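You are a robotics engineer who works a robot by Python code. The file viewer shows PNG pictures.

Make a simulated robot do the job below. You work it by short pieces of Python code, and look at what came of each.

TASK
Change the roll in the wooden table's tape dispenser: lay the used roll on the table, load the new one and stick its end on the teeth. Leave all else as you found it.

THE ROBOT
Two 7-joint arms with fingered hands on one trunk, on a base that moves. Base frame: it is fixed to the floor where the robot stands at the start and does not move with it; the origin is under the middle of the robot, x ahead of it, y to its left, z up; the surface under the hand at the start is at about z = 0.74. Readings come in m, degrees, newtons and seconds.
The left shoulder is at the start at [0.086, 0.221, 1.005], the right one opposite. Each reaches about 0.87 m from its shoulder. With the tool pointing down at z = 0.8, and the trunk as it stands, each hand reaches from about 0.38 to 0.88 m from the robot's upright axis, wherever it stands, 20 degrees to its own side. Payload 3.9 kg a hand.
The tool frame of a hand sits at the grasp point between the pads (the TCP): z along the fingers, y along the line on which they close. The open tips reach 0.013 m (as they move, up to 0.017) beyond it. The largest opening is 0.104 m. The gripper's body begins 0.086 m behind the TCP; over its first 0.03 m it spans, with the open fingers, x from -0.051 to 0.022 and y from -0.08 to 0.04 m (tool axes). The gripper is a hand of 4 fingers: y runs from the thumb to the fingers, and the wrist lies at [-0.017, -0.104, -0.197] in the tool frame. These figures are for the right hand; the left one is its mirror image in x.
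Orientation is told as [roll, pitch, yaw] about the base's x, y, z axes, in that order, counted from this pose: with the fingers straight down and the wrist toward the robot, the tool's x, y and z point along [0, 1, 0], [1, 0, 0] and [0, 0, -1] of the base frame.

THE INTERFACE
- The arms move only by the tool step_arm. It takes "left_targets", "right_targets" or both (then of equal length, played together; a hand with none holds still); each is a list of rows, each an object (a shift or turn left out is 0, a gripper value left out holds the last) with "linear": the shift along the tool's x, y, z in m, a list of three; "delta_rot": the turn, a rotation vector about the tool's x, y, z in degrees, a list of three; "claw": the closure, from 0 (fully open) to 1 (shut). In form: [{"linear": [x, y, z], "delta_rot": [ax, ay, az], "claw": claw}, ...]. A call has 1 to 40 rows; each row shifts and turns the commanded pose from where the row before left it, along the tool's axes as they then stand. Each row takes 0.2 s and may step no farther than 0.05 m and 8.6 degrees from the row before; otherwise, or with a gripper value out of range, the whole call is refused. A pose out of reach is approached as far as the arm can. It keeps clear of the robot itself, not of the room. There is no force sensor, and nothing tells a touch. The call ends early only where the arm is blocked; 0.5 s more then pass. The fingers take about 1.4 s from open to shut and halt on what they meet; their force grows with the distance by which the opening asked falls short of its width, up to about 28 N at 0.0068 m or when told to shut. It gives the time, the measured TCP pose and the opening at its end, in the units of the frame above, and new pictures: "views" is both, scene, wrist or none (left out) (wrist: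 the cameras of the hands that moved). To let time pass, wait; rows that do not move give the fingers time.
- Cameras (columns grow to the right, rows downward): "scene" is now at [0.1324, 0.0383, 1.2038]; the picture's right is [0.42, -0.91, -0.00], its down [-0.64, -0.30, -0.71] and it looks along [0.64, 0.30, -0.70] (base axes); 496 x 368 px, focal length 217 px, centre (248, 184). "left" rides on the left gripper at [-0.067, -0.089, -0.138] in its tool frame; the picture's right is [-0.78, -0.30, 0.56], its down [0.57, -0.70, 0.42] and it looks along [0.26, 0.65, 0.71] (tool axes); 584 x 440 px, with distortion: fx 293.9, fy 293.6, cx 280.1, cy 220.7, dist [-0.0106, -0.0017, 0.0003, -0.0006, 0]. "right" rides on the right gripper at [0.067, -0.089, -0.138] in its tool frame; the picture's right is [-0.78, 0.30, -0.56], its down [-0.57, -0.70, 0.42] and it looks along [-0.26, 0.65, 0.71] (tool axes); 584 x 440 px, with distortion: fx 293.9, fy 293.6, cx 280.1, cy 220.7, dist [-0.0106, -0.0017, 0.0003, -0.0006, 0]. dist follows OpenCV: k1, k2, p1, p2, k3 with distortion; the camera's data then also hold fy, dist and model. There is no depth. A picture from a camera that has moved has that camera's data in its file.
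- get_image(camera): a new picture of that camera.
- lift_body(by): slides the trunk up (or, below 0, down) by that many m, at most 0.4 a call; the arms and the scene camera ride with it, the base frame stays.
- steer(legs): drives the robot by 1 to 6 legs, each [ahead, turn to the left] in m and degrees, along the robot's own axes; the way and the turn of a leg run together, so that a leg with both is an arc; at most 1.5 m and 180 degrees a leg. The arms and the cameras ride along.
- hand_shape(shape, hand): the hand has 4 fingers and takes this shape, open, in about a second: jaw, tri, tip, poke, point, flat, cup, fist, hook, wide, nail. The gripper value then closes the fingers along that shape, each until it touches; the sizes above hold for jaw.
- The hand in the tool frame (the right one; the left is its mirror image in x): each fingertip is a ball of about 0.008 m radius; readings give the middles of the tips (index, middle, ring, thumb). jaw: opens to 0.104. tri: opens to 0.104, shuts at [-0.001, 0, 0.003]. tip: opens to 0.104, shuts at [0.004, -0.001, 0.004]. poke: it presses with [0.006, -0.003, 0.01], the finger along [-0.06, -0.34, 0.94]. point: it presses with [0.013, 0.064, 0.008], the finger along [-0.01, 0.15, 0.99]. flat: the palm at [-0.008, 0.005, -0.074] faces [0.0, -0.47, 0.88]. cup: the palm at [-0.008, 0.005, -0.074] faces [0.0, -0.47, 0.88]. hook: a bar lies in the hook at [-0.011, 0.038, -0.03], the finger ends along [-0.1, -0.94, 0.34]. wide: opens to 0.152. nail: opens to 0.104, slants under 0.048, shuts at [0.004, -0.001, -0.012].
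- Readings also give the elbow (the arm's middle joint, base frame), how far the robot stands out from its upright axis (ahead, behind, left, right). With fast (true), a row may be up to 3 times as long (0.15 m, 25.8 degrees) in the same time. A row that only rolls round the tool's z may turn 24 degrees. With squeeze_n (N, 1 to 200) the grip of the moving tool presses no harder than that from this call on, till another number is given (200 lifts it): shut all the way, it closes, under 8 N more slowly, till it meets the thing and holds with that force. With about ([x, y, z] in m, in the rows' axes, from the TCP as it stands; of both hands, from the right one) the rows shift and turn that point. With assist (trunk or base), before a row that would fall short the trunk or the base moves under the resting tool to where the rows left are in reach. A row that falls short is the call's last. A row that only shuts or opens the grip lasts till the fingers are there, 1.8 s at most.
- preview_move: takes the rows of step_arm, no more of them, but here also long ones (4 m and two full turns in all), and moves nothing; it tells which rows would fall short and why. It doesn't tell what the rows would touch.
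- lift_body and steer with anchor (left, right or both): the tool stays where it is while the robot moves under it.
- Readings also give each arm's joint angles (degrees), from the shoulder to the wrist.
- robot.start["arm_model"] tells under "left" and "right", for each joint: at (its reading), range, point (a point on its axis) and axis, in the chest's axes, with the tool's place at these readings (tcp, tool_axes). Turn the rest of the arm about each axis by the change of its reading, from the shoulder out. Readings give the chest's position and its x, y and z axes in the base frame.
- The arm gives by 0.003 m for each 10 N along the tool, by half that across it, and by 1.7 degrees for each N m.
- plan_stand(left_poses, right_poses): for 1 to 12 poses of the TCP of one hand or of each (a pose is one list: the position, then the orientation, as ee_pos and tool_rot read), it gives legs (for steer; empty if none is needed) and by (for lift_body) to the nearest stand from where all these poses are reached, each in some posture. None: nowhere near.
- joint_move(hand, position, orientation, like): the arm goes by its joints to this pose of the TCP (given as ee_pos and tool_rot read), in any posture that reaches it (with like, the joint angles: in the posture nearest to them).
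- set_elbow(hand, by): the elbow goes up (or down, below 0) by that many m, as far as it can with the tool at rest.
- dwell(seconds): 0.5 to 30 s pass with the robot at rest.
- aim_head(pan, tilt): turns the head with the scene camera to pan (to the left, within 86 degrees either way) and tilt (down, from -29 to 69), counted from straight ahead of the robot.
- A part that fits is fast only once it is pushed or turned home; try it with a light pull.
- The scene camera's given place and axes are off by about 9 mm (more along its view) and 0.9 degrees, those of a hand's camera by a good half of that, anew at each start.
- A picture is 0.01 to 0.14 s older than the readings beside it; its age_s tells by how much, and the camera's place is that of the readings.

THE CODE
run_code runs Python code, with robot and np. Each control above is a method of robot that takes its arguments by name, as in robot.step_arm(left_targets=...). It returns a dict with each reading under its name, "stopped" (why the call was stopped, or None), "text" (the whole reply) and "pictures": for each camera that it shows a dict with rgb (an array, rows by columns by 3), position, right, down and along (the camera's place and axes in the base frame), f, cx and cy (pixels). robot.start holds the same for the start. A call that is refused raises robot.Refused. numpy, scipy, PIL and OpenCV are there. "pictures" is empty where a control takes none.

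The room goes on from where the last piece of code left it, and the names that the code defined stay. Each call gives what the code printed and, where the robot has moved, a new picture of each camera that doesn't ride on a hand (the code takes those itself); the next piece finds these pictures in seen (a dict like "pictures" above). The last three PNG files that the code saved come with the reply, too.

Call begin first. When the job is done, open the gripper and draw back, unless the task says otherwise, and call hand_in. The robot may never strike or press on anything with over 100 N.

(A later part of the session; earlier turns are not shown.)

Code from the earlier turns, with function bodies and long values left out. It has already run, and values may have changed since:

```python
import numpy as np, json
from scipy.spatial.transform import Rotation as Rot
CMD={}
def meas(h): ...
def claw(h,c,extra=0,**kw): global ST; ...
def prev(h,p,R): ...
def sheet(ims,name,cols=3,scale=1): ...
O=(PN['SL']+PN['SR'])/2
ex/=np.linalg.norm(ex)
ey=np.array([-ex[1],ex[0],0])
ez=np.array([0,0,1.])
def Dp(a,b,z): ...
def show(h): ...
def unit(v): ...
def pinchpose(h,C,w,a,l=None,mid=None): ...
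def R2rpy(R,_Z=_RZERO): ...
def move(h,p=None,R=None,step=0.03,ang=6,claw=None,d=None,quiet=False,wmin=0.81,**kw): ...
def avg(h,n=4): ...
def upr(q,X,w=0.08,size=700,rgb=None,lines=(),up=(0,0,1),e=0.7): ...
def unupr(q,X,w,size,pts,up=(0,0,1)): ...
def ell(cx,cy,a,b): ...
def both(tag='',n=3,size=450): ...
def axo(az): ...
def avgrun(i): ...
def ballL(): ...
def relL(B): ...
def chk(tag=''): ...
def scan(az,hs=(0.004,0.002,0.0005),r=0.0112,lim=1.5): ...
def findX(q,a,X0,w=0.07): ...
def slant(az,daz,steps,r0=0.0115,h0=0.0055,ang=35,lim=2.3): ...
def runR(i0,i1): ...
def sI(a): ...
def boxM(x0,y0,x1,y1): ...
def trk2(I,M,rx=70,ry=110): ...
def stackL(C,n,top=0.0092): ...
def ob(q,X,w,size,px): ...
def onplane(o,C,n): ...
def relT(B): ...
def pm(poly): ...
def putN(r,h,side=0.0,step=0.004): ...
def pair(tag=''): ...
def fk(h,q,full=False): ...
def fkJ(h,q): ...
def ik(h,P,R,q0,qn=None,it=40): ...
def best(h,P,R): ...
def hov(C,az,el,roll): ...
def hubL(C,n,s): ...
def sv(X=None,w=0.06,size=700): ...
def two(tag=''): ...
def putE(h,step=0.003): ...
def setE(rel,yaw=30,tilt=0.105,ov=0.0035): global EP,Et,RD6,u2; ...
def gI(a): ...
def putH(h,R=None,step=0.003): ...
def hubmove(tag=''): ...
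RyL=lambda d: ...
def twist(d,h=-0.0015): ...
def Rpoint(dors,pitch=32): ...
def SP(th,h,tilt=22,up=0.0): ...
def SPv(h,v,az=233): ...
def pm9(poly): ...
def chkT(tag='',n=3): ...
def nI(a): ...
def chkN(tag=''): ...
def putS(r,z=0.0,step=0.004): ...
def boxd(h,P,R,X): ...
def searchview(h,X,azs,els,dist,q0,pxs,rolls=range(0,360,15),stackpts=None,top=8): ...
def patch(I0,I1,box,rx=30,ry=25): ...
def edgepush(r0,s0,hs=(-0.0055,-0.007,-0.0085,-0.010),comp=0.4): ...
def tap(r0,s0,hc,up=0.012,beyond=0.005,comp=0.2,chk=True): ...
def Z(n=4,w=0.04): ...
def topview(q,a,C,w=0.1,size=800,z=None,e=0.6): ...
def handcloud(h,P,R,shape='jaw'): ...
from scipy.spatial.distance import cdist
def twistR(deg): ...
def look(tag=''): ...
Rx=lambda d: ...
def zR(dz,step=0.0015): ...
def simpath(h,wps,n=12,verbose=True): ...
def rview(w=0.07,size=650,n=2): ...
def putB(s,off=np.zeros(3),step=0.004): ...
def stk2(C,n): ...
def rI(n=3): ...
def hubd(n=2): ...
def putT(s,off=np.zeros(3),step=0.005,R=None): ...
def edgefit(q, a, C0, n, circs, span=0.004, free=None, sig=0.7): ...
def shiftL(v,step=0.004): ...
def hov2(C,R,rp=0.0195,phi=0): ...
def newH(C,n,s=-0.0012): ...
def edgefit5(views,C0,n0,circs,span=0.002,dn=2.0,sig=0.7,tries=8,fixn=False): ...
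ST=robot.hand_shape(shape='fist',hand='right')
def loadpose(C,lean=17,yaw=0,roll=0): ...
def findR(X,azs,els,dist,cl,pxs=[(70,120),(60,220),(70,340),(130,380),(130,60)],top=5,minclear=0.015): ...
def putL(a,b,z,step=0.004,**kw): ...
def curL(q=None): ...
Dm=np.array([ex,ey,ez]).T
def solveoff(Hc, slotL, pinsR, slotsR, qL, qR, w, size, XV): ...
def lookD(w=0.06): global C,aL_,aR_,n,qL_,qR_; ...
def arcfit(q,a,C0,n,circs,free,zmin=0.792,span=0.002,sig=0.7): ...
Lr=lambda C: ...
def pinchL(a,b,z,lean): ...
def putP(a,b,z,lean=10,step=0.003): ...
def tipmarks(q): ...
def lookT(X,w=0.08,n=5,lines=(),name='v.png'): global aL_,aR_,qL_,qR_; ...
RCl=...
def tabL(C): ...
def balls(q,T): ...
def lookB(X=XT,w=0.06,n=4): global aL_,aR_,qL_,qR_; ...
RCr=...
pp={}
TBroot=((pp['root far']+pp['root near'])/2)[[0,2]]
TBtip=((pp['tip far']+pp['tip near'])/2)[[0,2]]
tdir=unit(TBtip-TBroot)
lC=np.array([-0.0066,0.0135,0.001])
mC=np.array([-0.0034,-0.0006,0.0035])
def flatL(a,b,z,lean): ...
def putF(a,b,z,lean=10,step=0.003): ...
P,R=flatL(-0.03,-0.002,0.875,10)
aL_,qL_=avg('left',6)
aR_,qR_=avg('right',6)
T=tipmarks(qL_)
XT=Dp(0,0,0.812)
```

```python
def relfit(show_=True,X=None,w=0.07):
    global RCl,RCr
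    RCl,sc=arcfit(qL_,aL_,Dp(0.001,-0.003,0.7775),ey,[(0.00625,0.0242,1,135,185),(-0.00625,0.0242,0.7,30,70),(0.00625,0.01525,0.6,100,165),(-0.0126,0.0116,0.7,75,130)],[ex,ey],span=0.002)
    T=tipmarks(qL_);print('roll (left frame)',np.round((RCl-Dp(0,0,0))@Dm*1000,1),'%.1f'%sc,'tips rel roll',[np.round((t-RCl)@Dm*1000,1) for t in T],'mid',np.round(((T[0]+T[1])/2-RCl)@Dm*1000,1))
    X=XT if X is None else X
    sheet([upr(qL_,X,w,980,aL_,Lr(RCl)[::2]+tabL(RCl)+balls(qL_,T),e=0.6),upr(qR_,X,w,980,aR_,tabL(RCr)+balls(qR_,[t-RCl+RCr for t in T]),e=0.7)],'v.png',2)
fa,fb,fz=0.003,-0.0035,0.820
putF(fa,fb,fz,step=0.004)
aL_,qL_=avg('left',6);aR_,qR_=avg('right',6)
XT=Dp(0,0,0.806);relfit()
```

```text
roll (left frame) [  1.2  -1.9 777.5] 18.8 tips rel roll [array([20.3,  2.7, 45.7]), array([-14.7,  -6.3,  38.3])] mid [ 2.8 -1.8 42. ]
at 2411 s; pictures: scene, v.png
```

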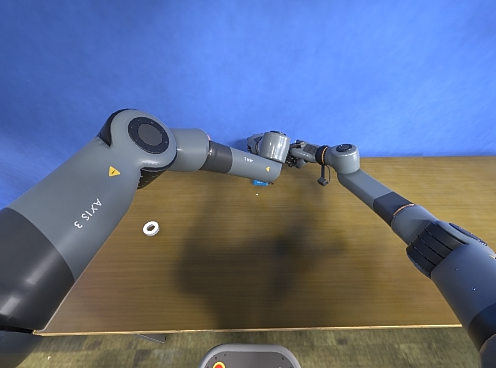

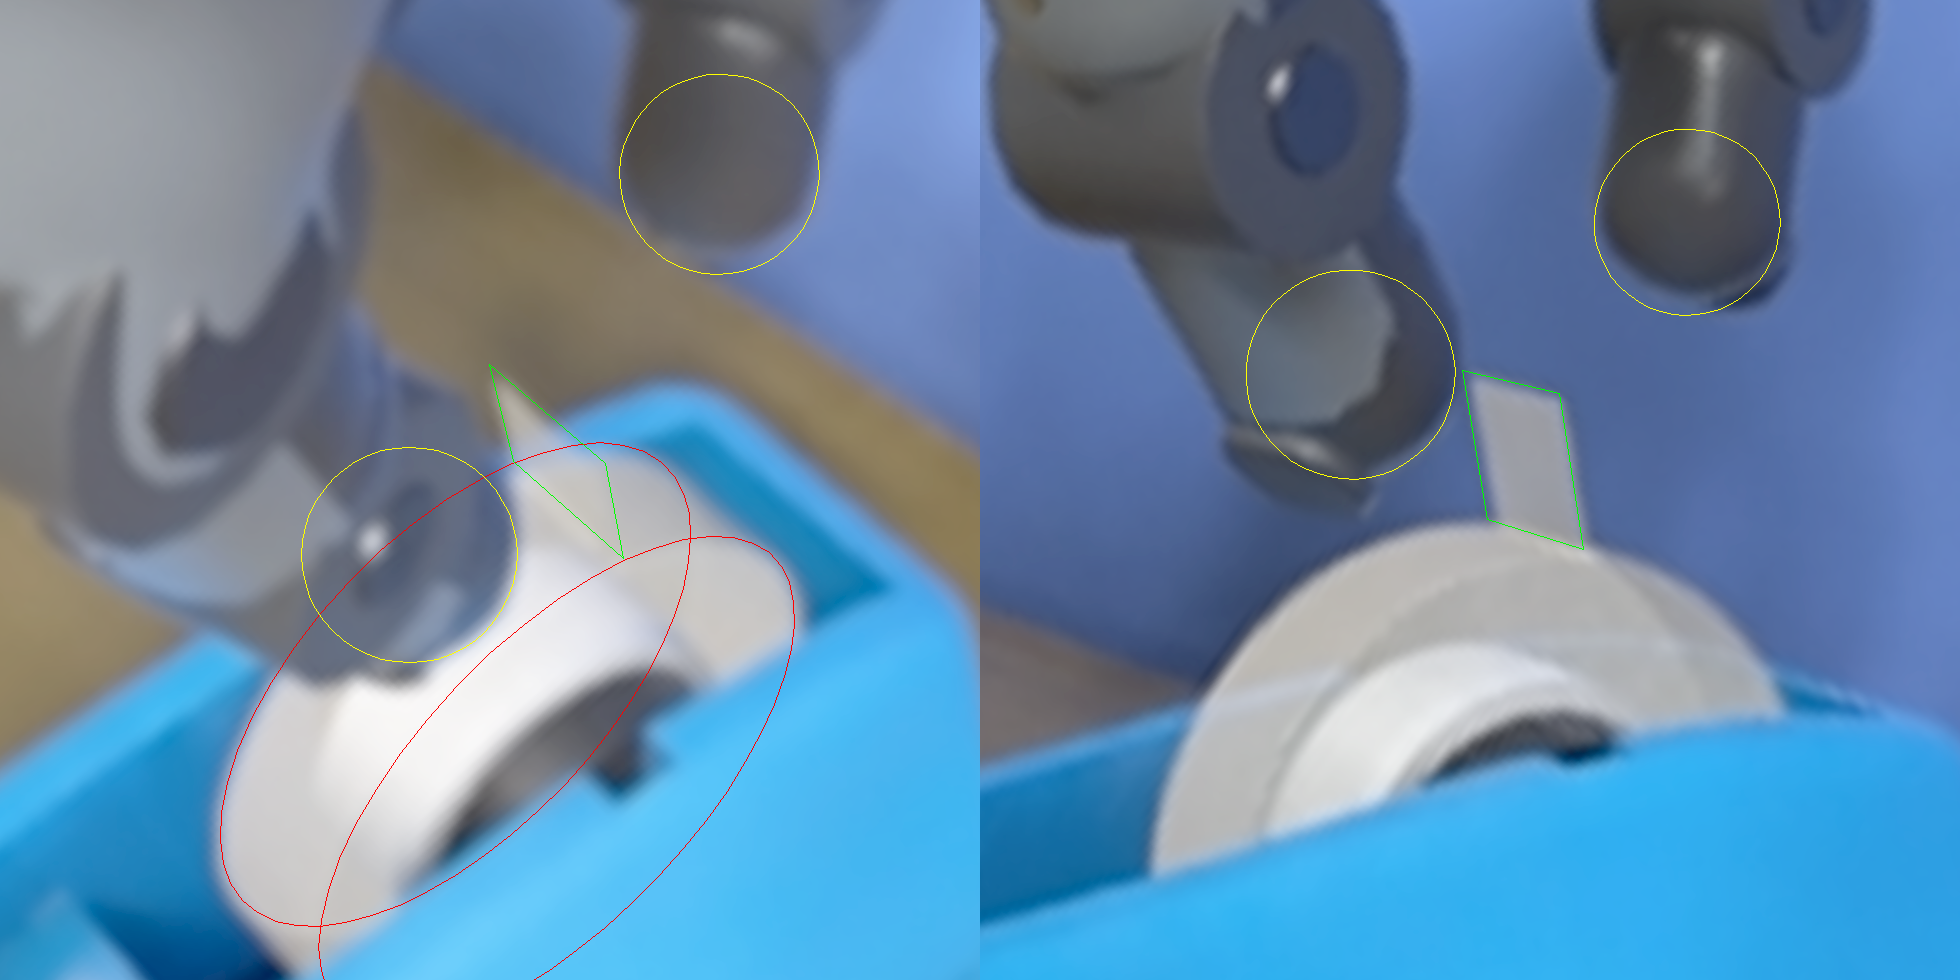

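```python
def flatL(a,b,z,lean,side=40):
    Q=Rot.from_rotvec(-ey*np.radians(lean)).as_matrix()
    ap=Q@(-ez*np.cos(np.radians(side))-ey*np.sin(np.radians(side)));w=Q@ex
    return pinchpose('left',Dp(a,b,z),w,ap,l=lC,mid=mC)
P,R=flatL(0.003,-0.002,0.825,2);print(R2rpy(R),Rot.from_rotvec(-ey*np.radians(10)).as_matrix()@ex)
simpath('left',[(P+ez*0.01,R),flatL(0.003,-0.002,0.809,2),flatL(-0.062,-0.002,0.793,10)])
print(cdist(handcloud('left',P,R,'jaw'),handcloud('right',*CMD['right'],'fist')).min())
def putF(a,b,z,lean=2,step=0.003):
    P,R=flatL(a,b,z,lean);move('left',P,R,step=step,ang=4,quiet=True)
move('left',d=[0,0,0.018],quiet=True)
fa,fb,fz=0.003,-0.002,0.838
putF(fa,fb,fz,step=0.005);fz=0.822;putF(fa,fb,fz);show('left')
aL_,qL_=avg('left',6);aR_,qR_=avg('right',6)
def relfit(X=None,w=0.07,z=0.7775):
    global RCl,RCr
    RCl,sc=arcfit(qL_,aL_,Dp(0.001,-0.003,z),ey,[(0.00625,0.0242,1,130,190),(-0.00625,0.0242,1,130,190),(0.00625,0.01525,0.4,130,180),(-0.00625,0.01525,0.4,130,180)],[ex,ey],span=0.003)
    T=tipmarks(qL_);print('roll (left frame)',np.round((RCl-Dp(0,0,0))@Dm*1000,1),'%.1f'%sc,'tips rel roll',[np.round((t-RCl)@Dm*1000,1) for t in T],'mid',np.round(((T[0]+T[1])/2-RCl)@Dm*1000,1))
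    X=XT if X is None else X
    sheet([upr(qL_,X,w,980,aL_,Lr(RCl)[::2]+tabL(RCl)+balls(qL_,T),e=0.6),upr(qR_,X,w,980,aR_,tabL(RCr)+balls(qR_,[t-RCl+RCr for t in T]),e=0.7)],'v.png',2)
relfit()
```

```text
[-38.9105  11.8409  19.1229] [ 0.9831 -0.0583  0.1736]
[ 0.864 -0.037  0.835] [-39.  12.  19.] q [  90.   30. -117.   72.   54.  -17.  136.] e 0.000 jump 3 wrist 0.994 elbow 1.159 low 0.778
[ 0.864 -0.037  0.809] [-39.  12.  19.] q [  86.   28. -117.   68.   51.  -16.  138.] e 0.000 jump 0 wrist 0.970 elbow 1.143 low 0.752
[ 0.799 -0.033  0.793] [-42.   4.  19.] q [  75.   39. -108.   84.    8.  -28.  163.] e 0.000 jump 6 wrist 0.936 elbow 1.110 low 0.743
0.04478741064787176
left pos [ 0.8652 -0.0352  0.8208] rpy [-38.7  11.7  19.4] gap 0.0225 err mm [ 0.9  2.  -1.7] deg 0.34 q [83.9, 31.1, -109.0, 70.3, 53.3, -21.5, 129.4] elbow [0.5053, 0.2685, 1.1357] chest z 1.1432 
roll (left frame) [  0.8  -0.7 777.5] 12.9 tips rel roll [array([21. ,  2.5, 42.3]), array([-14.9,  -5.2,  45.8])] mid [ 3.  -1.4 44.1]
at 2416 s; pictures: scene, v.png
```

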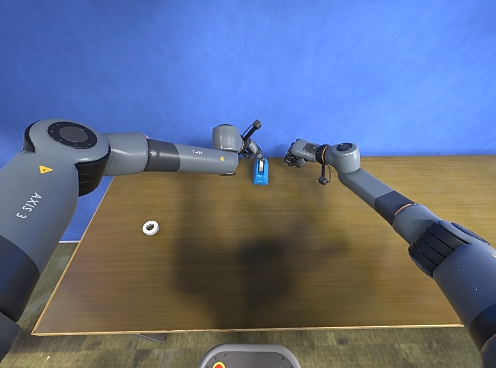

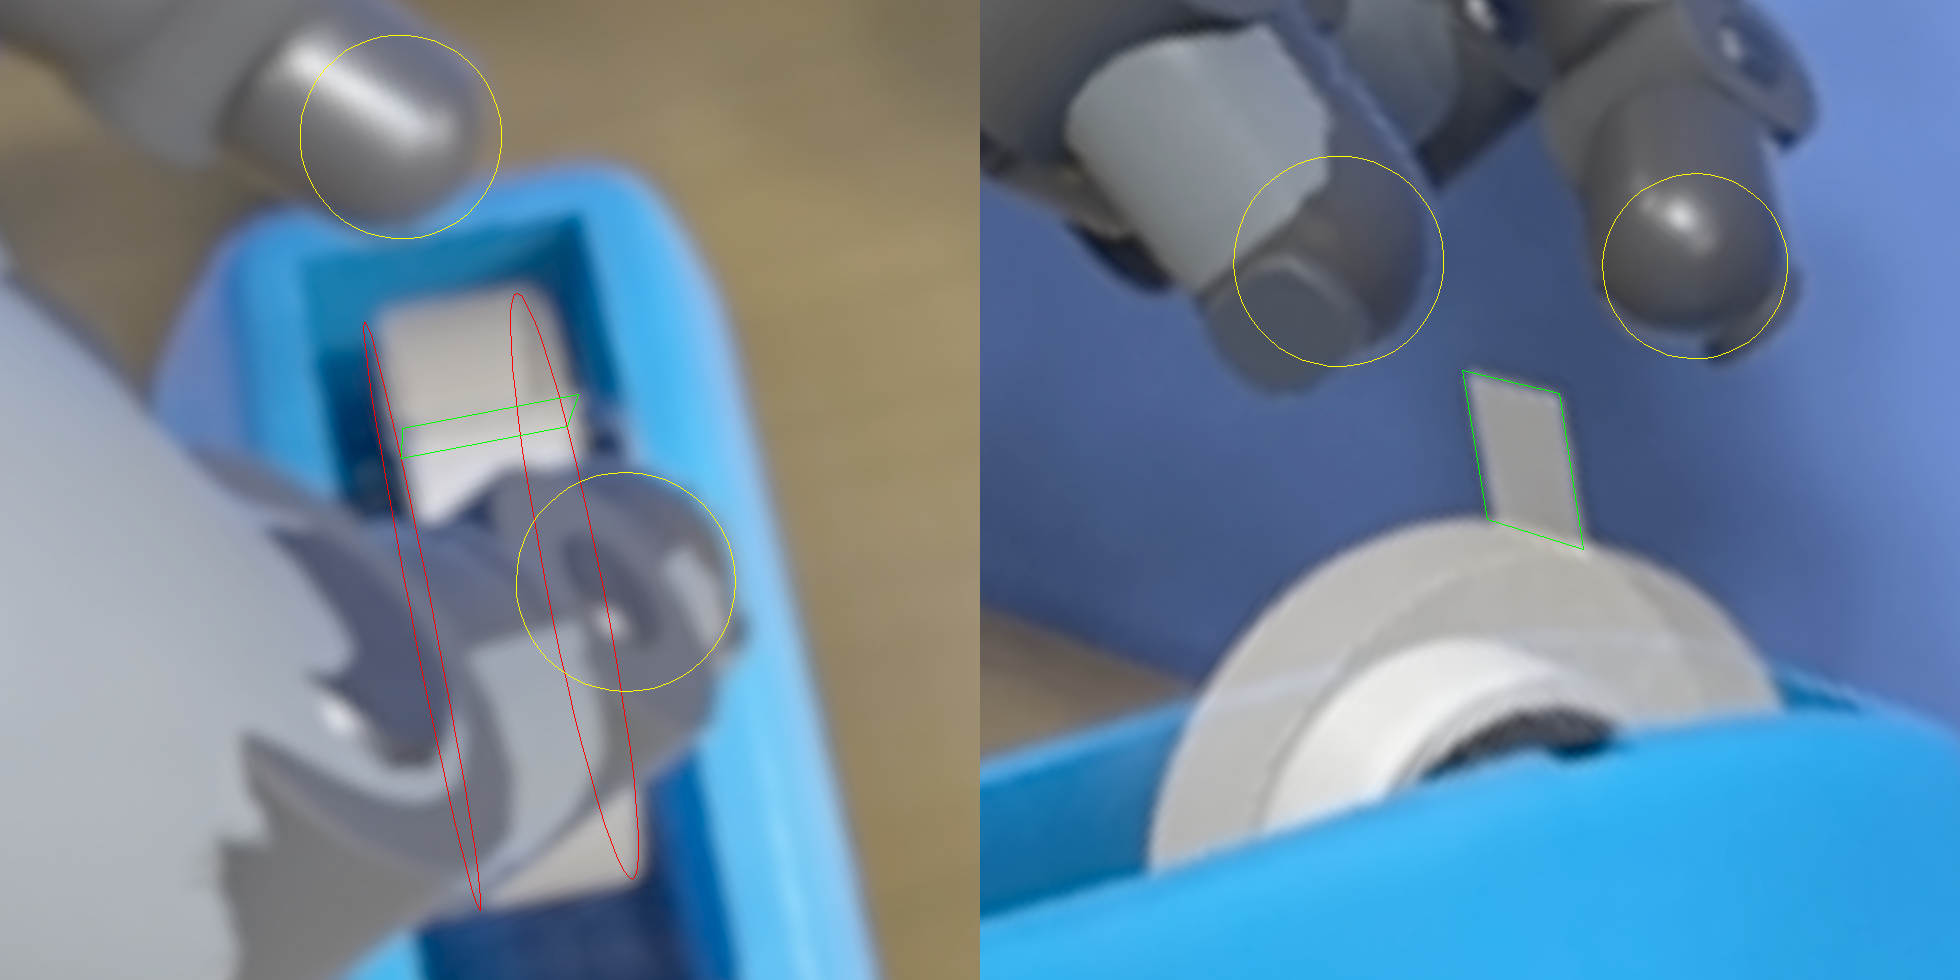

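```python
fb+=0.0004;fz-=0.0125;putF(fa,fb,fz,step=0.003)
claw('left',0.88,extra=2,squeeze_n=4)
aL_,qL_=avg('left',6);aR_,qR_=avg('right',6)
T=tipmarks(qL_);print('tips rel roll',[np.round((t-RCl)@Dm*1000,1) for t in T],'mid',np.round(((T[0]+T[1])/2-RCl)@Dm*1000,1))
sheet([upr(qL_,XT,0.05,980,aL_,balls(qL_,T),e=0.6),upr(qR_,XT,0.05,980,aR_,(),e=0.7)],'v.png',2)
```

```text
left gap 0.012 tips [[-0.0082, 0.0125, 0.0054], [0.0108, -0.0029, -0.046], [0.0307, -0.0069, -0.0539], [-0.0005, -0.0153, 0.0024]] None
tips rel roll [array([16.7,  0. , 29.7]), array([-12. ,  -3.4,  32.9])] mid [ 2.3 -1.7 31.3]
at 2419 s; pictures: scene, v.png
```

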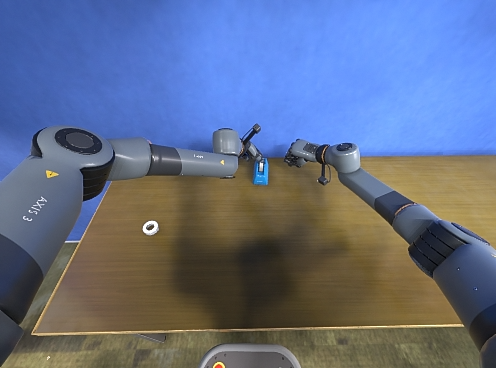

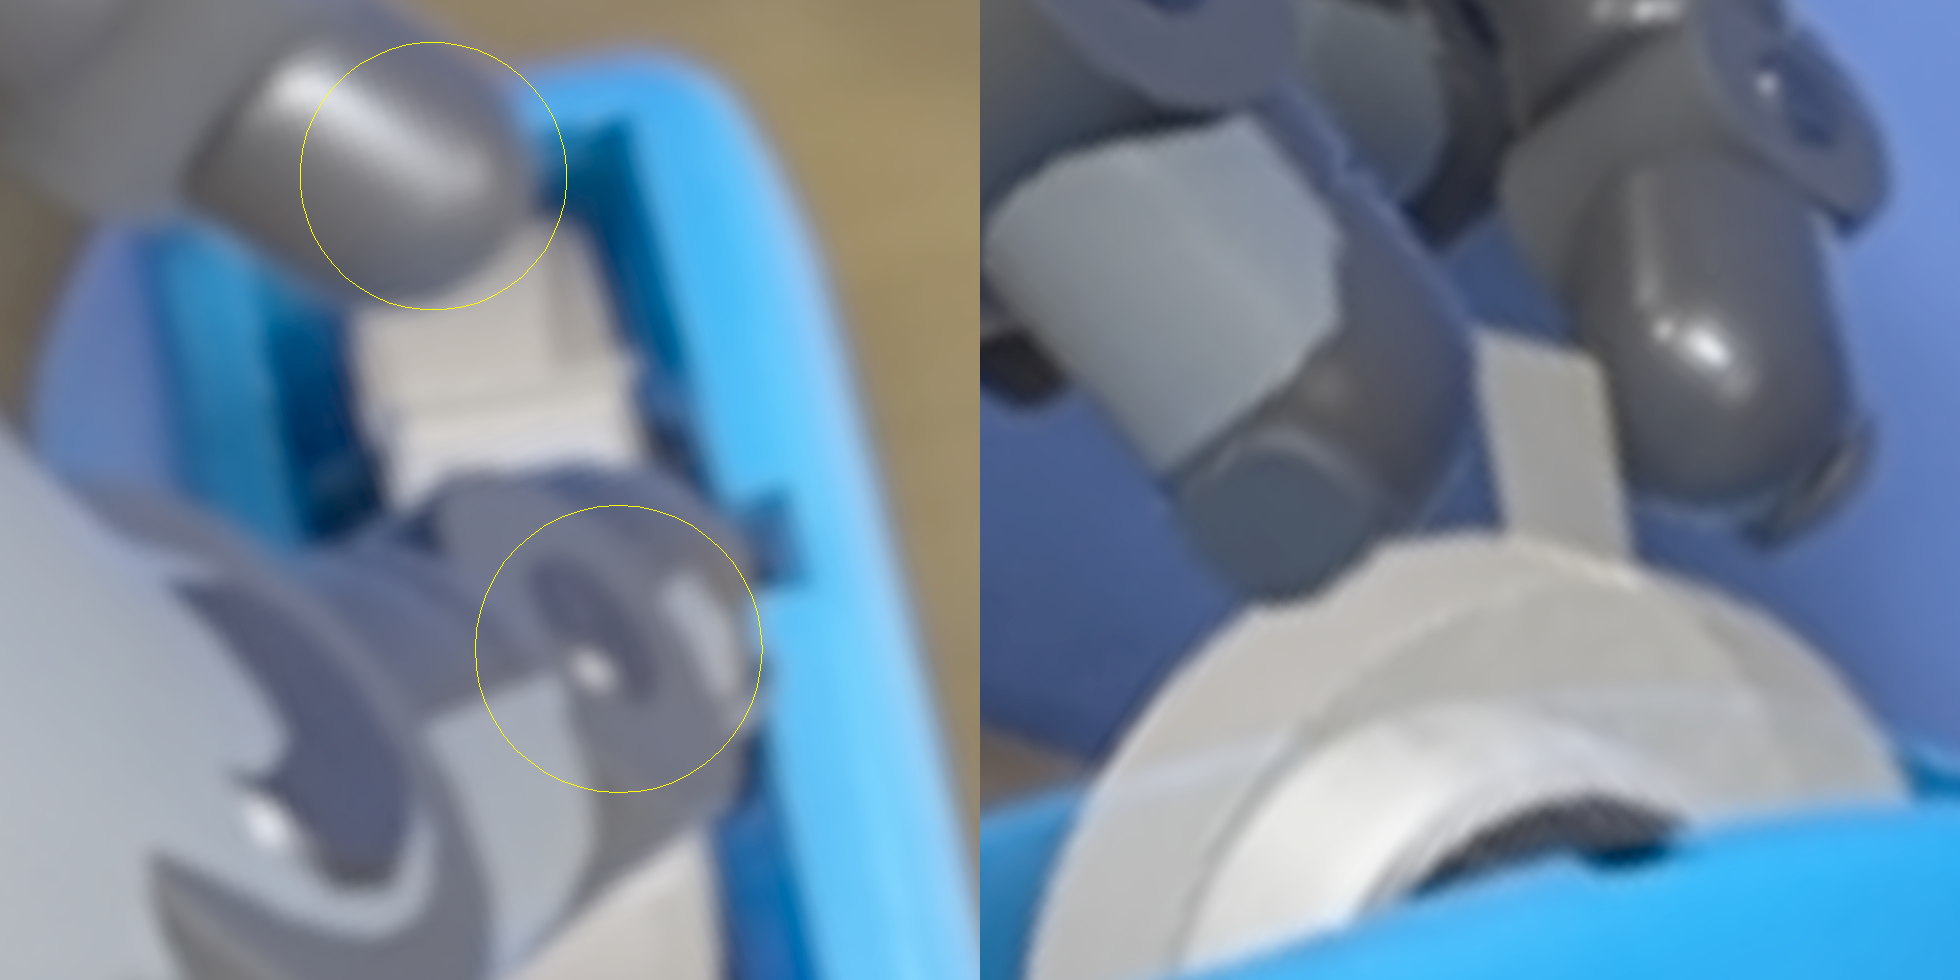

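```python
fa+=0.0004;fz-=0.0012;putF(fa,fb,fz,step=0.002)
claw('left',0.94,extra=1);claw('left',1.0,extra=4,squeeze_n=4)
aL_,qL_=avg('left',5);aR_,qR_=avg('right',5)
T=tipmarks(qL_);print('tips rel roll',[np.round((t-RCl)@Dm*1000,1) for t in T],'mid',np.round(((T[0]+T[1])/2-RCl)@Dm*1000,1))
sheet([upr(qL_,XT,0.05,980,aL_,(),e=0.6),upr(qR_,XT,0.05,980,aR_,(),e=0.7)],'v.png',2)
```

```text
left gap 0.0108 tips [[-0.0068, 0.0067, 0.0011], [0.0109, -0.0031, -0.0518], [0.0297, -0.0063, -0.0591], [-0.0008, -0.0104, 0.0022]] None
left gap 0.0075 tips [[-0.0065, 0.0071, 0.0035], [0.0109, -0.0031, -0.0518], [0.0297, -0.0063, -0.0591], [-0.0008, -0.0104, 0.0022]] None
tips rel roll [array([11.1,  0.4, 30.4]), array([-7.2, -1.6, 31.5])] mid [ 1.9 -0.6 31. ]
at 2421 s; pictures: scene, v.png
```

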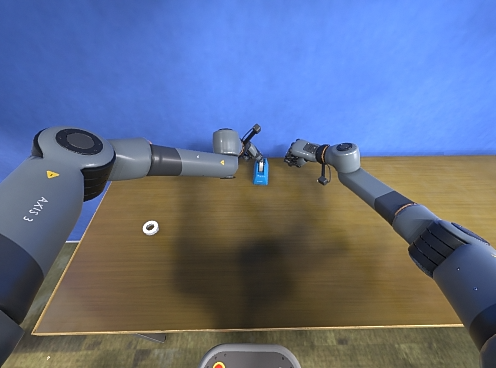

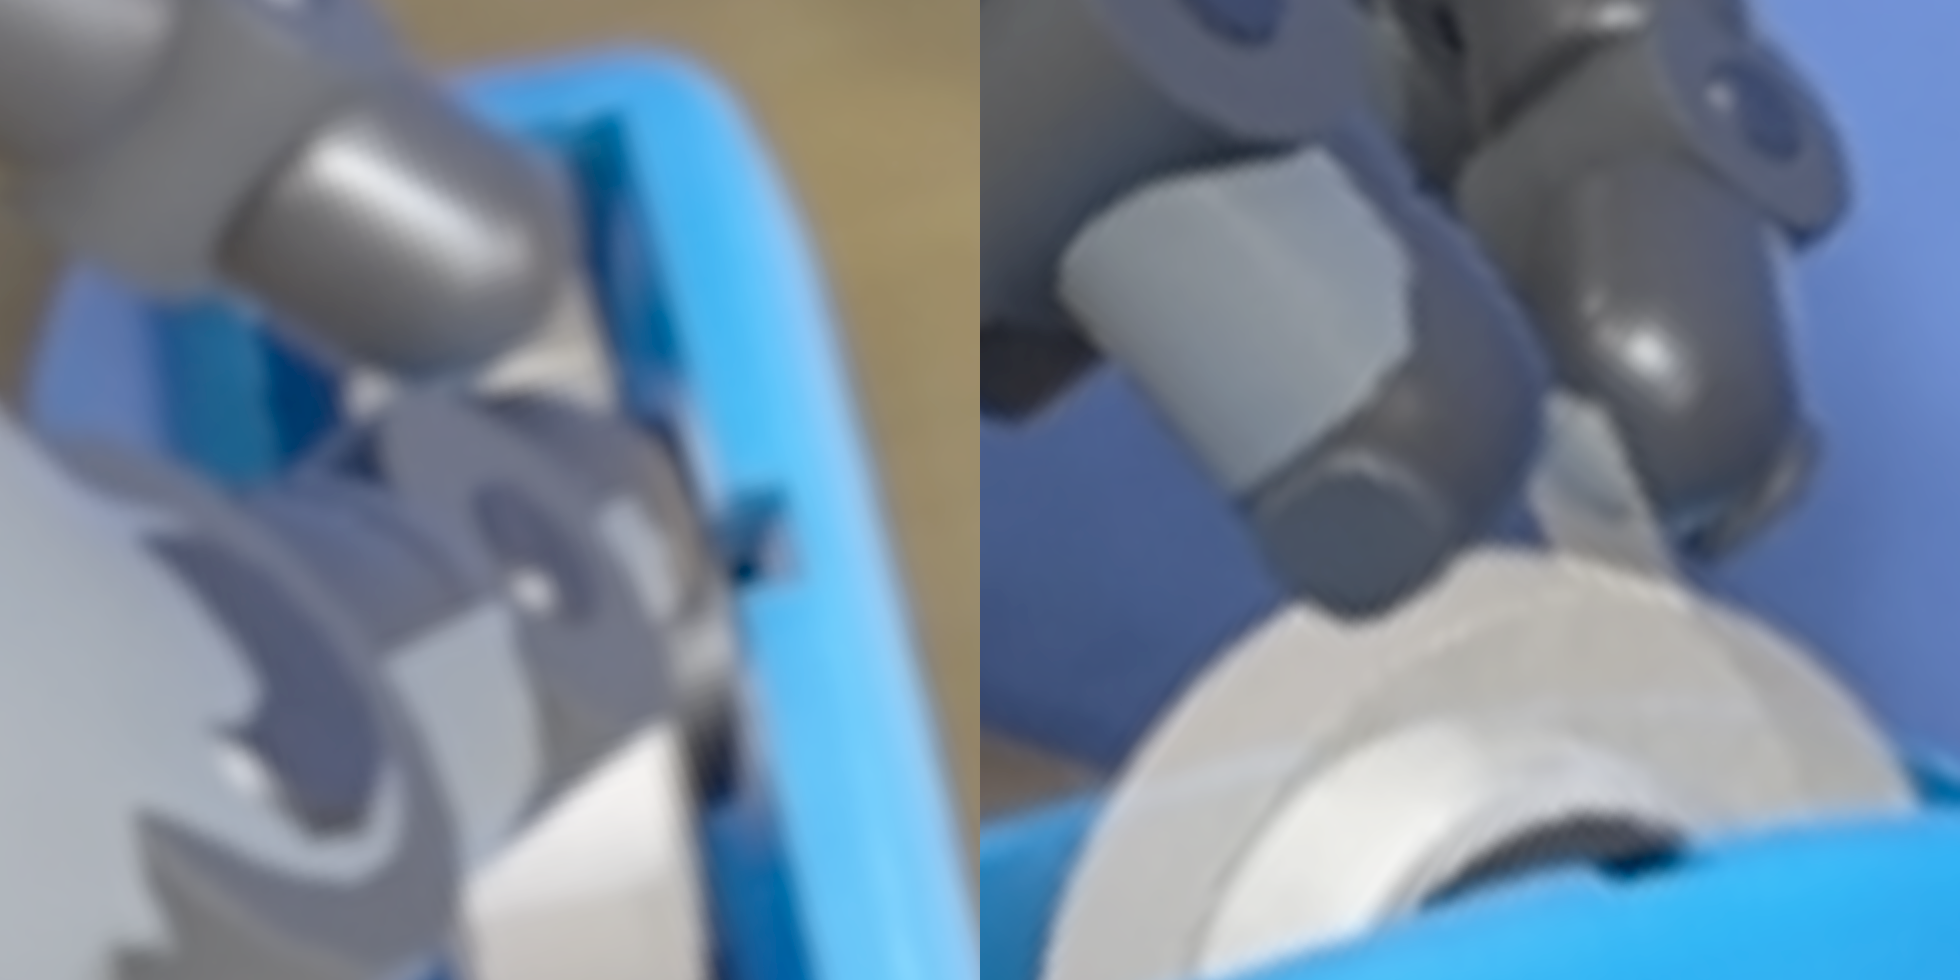

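```python
fz+=0.001;putF(fa,fb,fz,step=0.0005)
claw('left',1.0,extra=3,squeeze_n=5)
aL_,qL_=avg('left',5);aR_,qR_=avg('right',5)
T=tipmarks(qL_);print('tips rel roll',[np.round((t-RCl)@Dm*1000,1) for t in T],'mid',np.round(((T[0]+T[1])/2-RCl)@Dm*1000,1))
sheet([upr(qL_,XT,0.05,980,aL_,(),e=0.6),upr(qR_,XT,0.05,980,aR_,(),e=0.7)],'v.png',2)
```

```text
left gap 0.0083 tips [[-0.0068, 0.006, 0.0033], [0.0109, -0.0031, -0.0518], [0.0297, -0.0063, -0.0591], [-0.001, -0.0091, 0.0022]] None
tips rel roll [array([10.5,  0.2, 31.4]), array([-5.7, -0.9, 31.8])] mid [ 2.4 -0.4 31.6]
at 2423 s; pictures: scene, v.png
```

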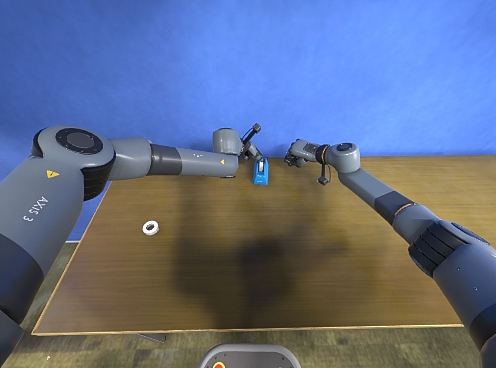

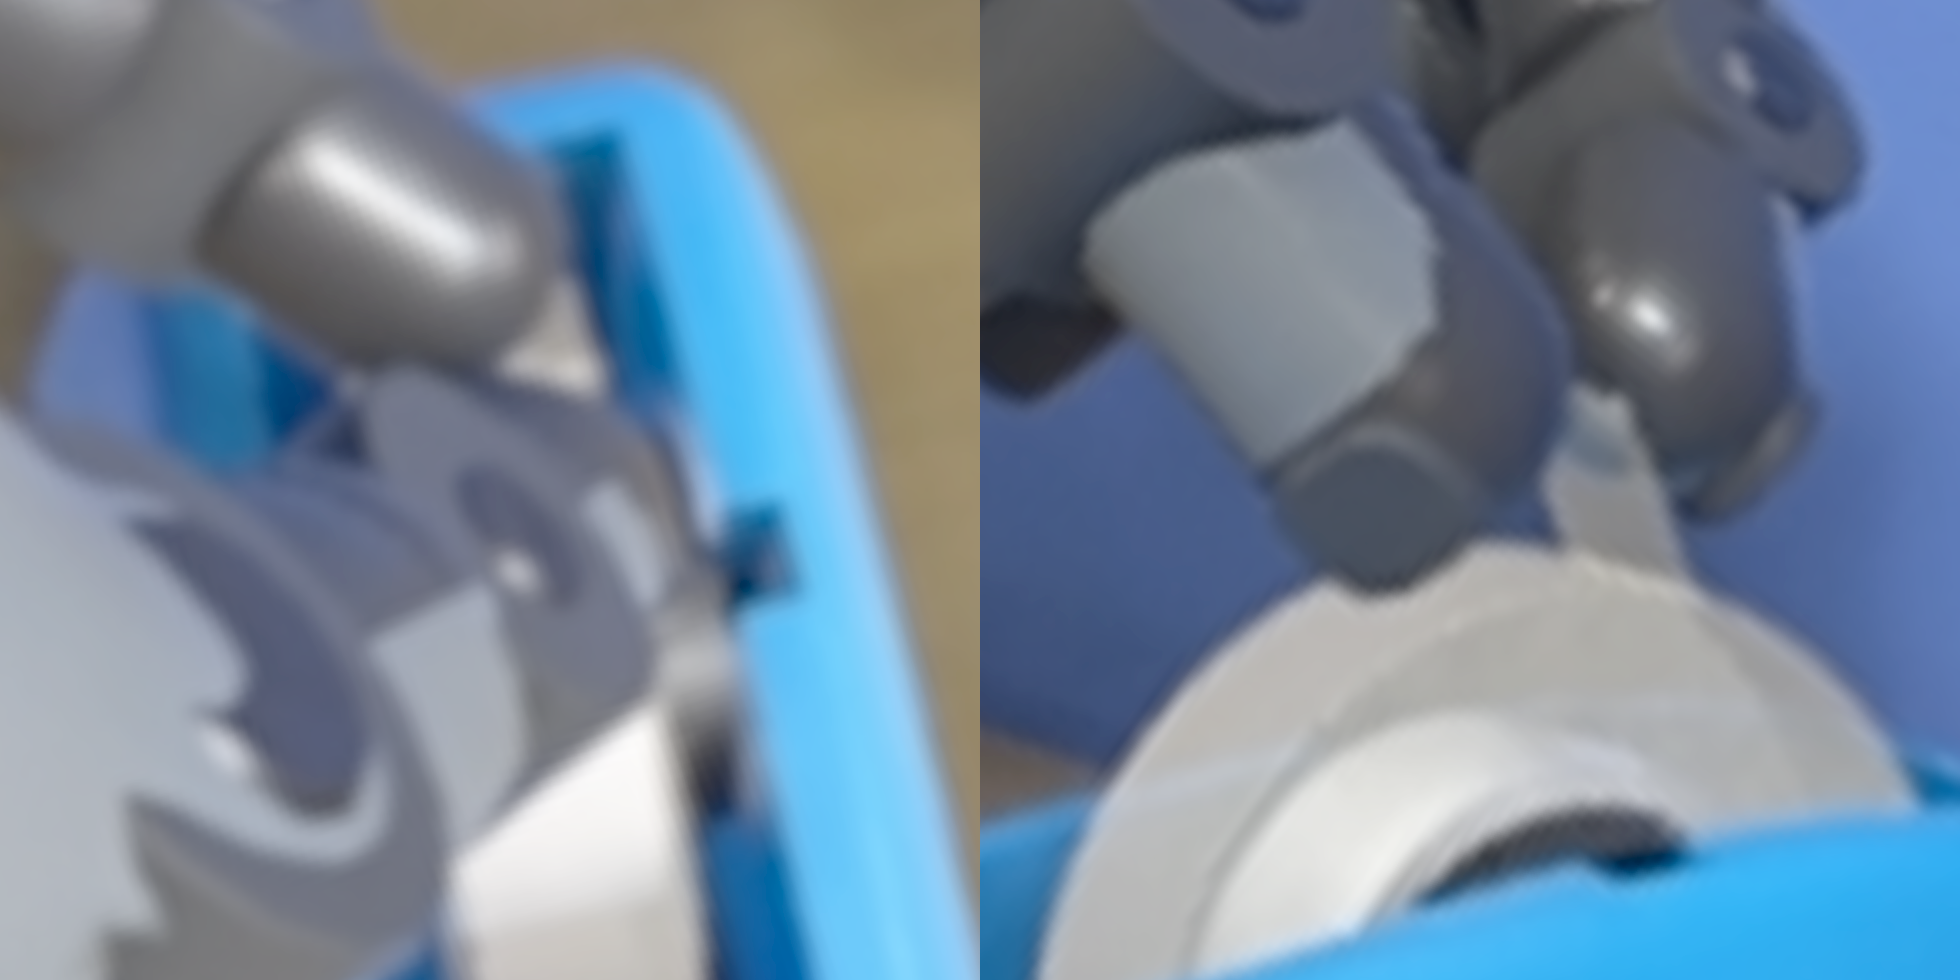

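```python
import time, inspect
X=Dp(0.0,0,0.80)
ims=lookB(X,0.07)
sheet(ims,'a.png',2)
sheet([aL_.astype(np.uint8),aR_.astype(np.uint8)],'b.png',2,1.4)
print(meas('left')[0],R2rpy(meas('left')[1]),ST['left_finger_gap'],ST['left_fingertips'])
print(lC,mC)
print([k for k in ST.keys()])
```

```text
[ 0.8662 -0.0349  0.807 ] [-38.7  11.7  19.3] 0.0083 [[-0.0068, 0.006, 0.0033], [0.0109, -0.0031, -0.0518], [0.0297, -0.0063, -0.0591], [-0.001, -0.0091, 0.0022]]
[-0.0066  0.0135  0.001 ] [-0.0034 -0.0006  0.0035]
['stopped', 'text', 'time_s', 'left_ee_pos', 'left_tool_rot', 'left_finger_gap', 'left_shape', 'left_fingertips', 'left_joint angles', 'left_elbow', 'right_ee_pos', 'right_tool_rot', 'right_finger_gap', 'right_shape', 'right_fingertips', 'right_joint angles', 'right_elbow', "left joints allow a turn about the tool's z of", 'trunk travel left (down, up)', 'robot x, y, heading', 'stands out', 'chest position', 'chest axes', 'head pan, tilt', 'pictures']
at 2423 s; pictures: a.png, b.png
```

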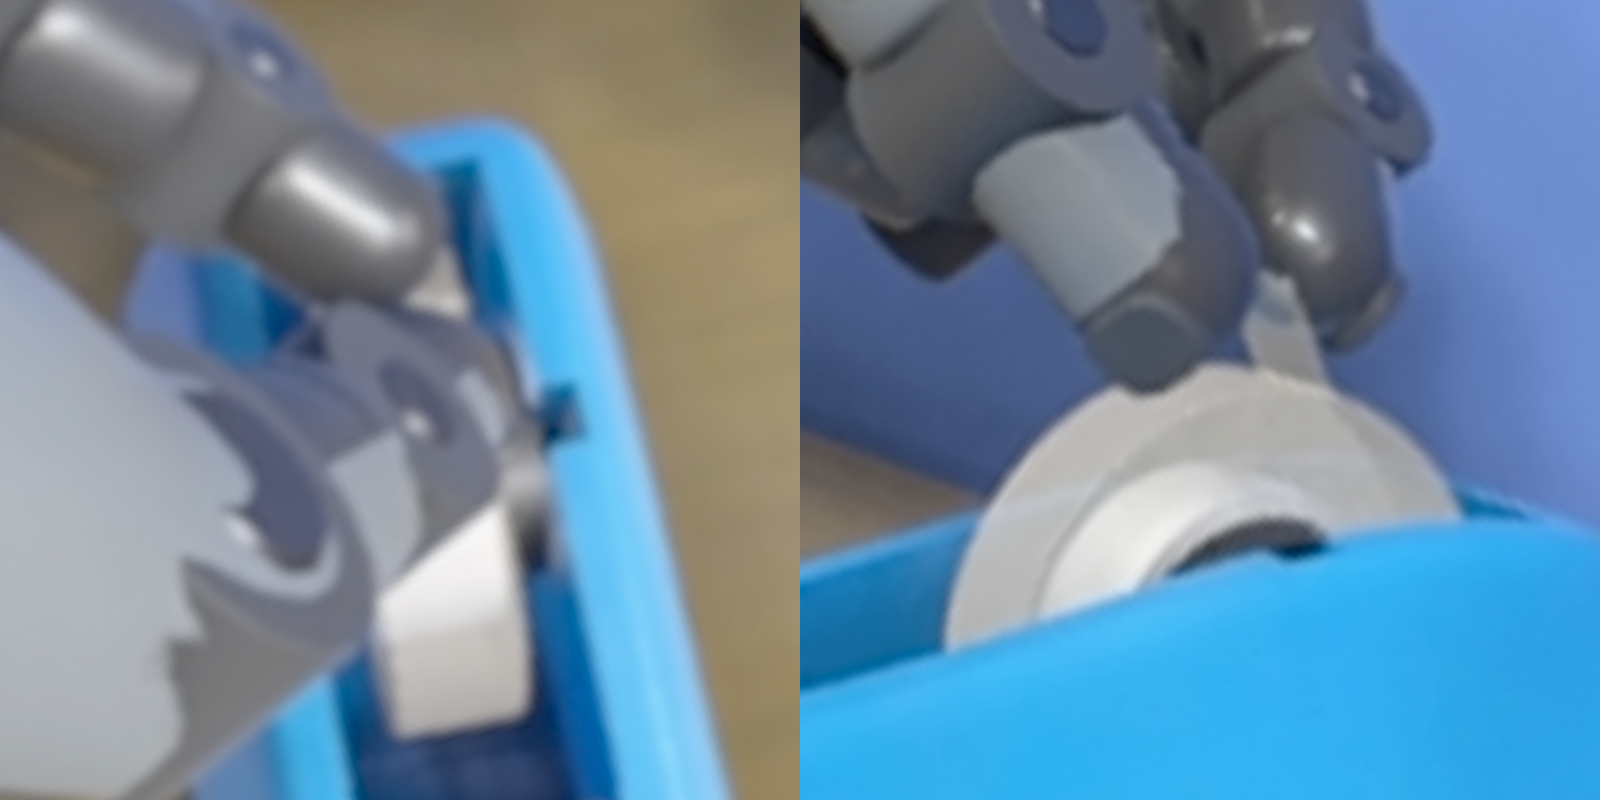

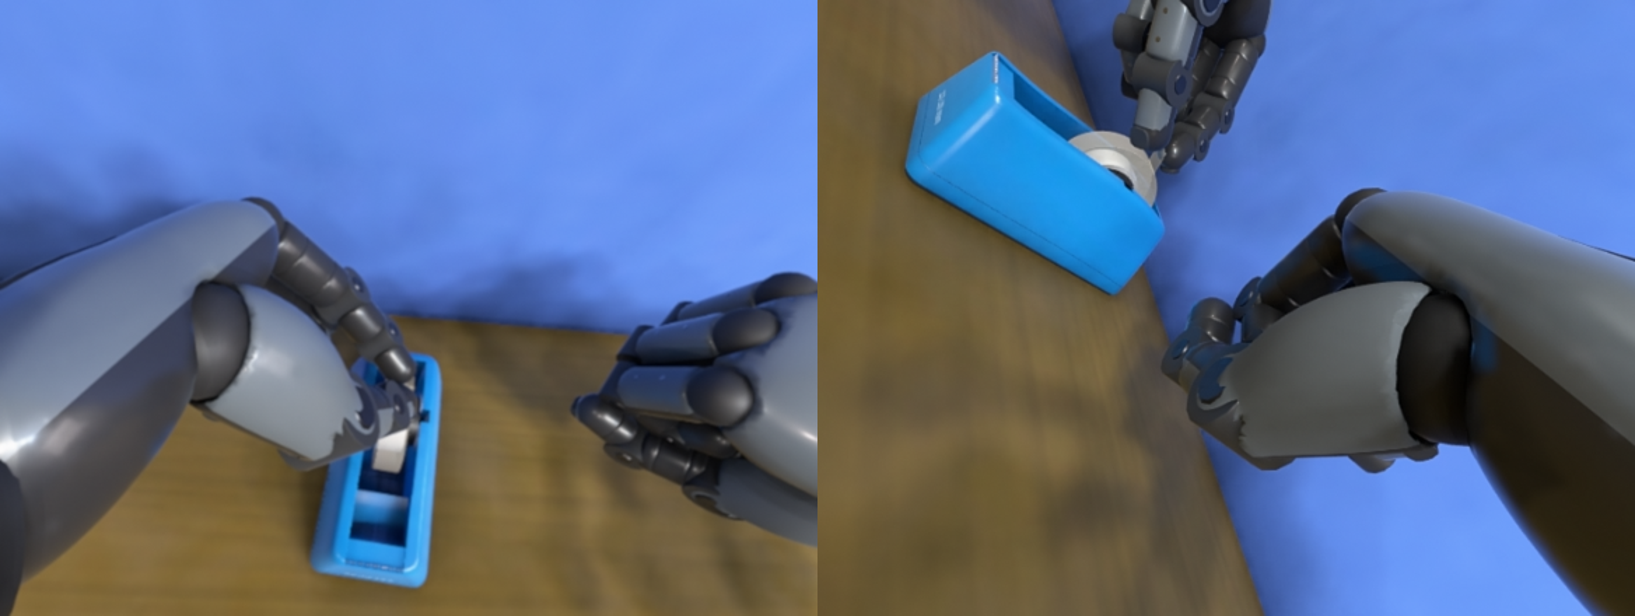

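```python
outs=[]
def lk(X=None,w=0.07):
    X=Dp(0.0,0,0.80) if X is None else X
    ims=lookB(X,w,3)
    T=tipmarks(qL_)
    rel=[np.r_[(t[:2]-np.array(O)[:2])@ex[:2],(t[:2]-np.array(O)[:2])@ey[:2],t[2]] for t in T]
    print('idx',np.round(rel[0]*1000,1),'thumb',np.round(rel[1]*1000,1),'dist',round(np.linalg.norm(T[0]-T[1])*1000,1),'gap',ST['left_finger_gap'])
    return ims
outs+=[lk()[1]]
putF(0.0014,fb,0.8093,lean=4,step=0.001)
outs+=[lk()[1]]
putF(-0.0008,fb,0.8093,lean=6,step=0.001)
i=lk();outs+=[i[1],i[0]]
sheet(outs,'a.png',2,0.85)
```

```text
idx [ 11.3  -0.5 808.9] thumb [ -4.9  -1.6 809.3] dist 16.2 gap 0.0083
idx [  9.5  -0.6 810.2] thumb [ -6.7  -1.7 810. ] dist 16.2 gap 0.0083
idx [  6.6  -0.4 810.3] thumb [ -9.6  -1.5 809.5] dist 16.2 gap 0.0083
at 2425 s; pictures: scene, a.png
```

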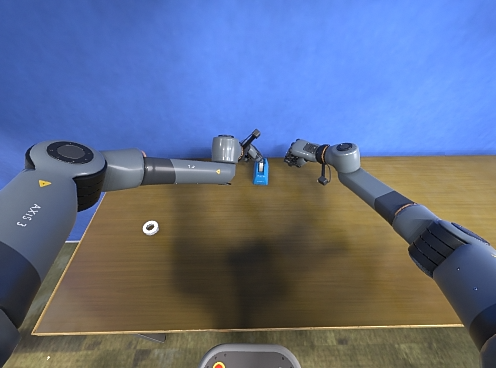

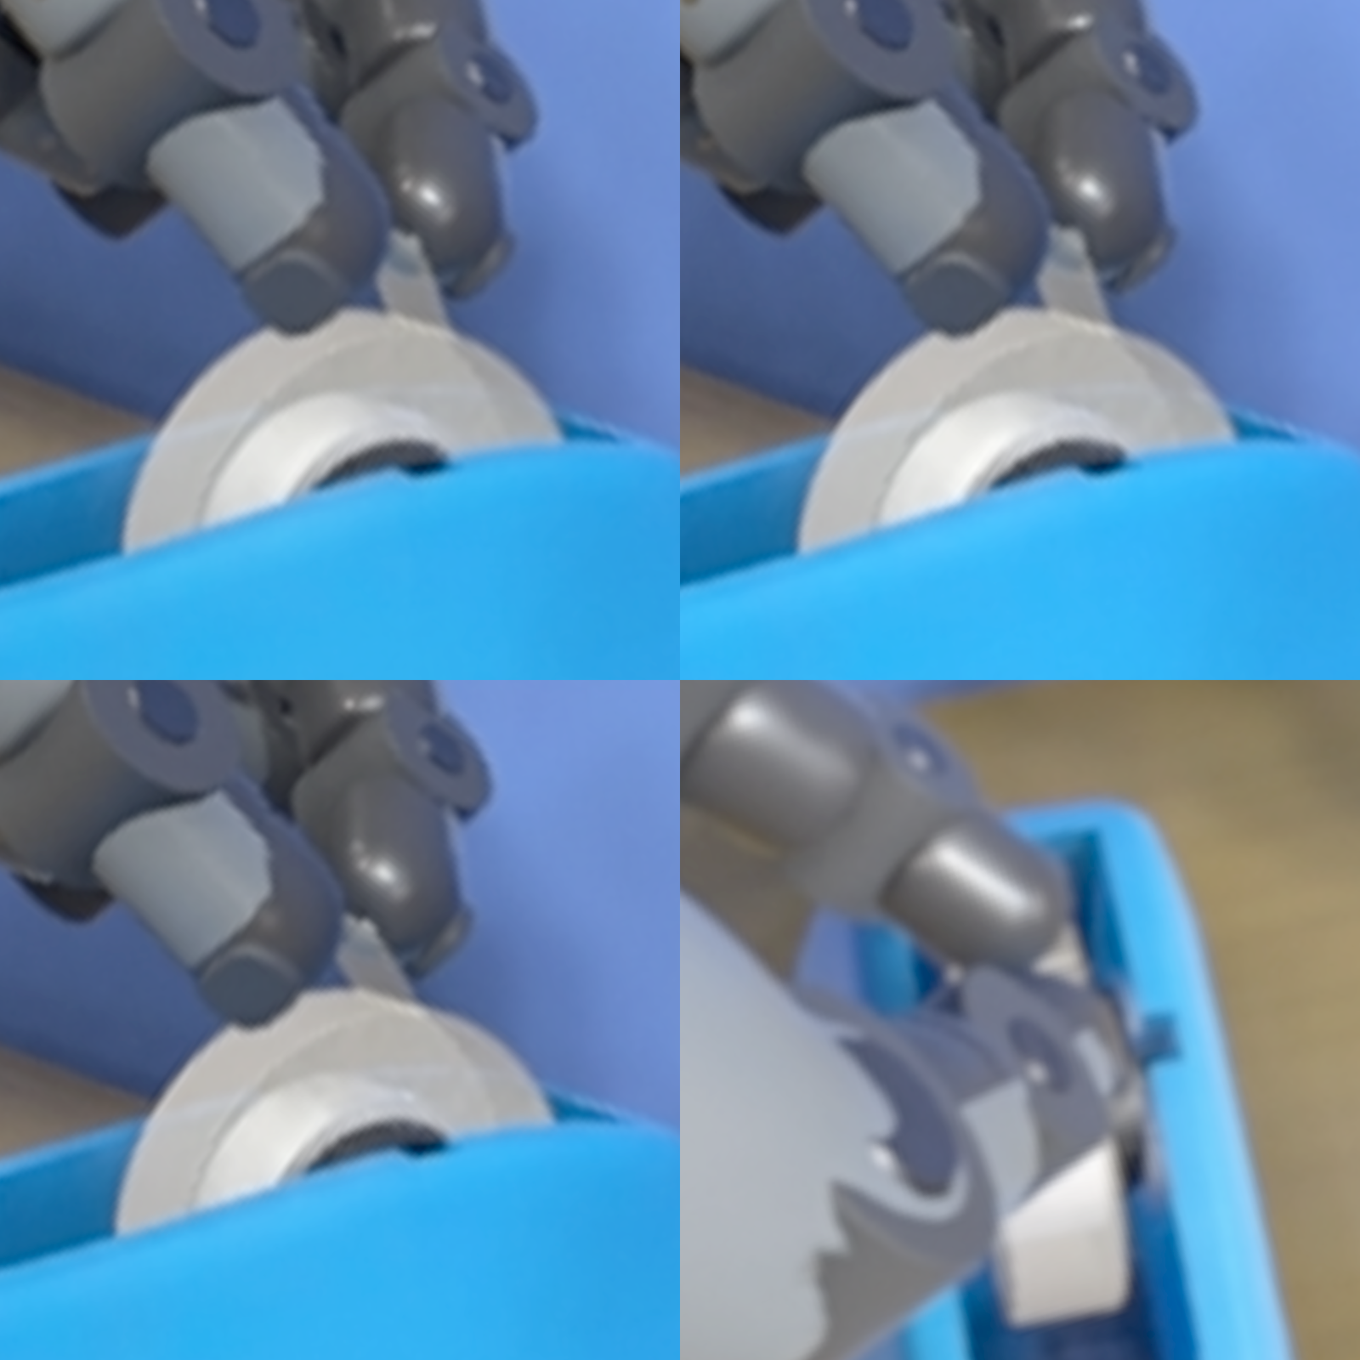

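```python
outs=[]
putF(-0.0025,fb,0.8100,lean=8,step=0.001)
outs+=[lk(w=0.05)[1]]
putF(-0.0045,fb,0.8108,lean=10,step=0.001)
i=lk(w=0.05);outs+=[i[1]]
sheet(outs,'a.png',2,1)
```

```text
idx [  4.7  -0.4 810.6] thumb [-11.4  -1.5 809.3] dist 16.2 gap 0.0083
idx [  2.8  -0.2 811.9] thumb [-13.3  -1.3 810. ] dist 16.2 gap 0.0083
at 2427 s; pictures: scene, a.png
```

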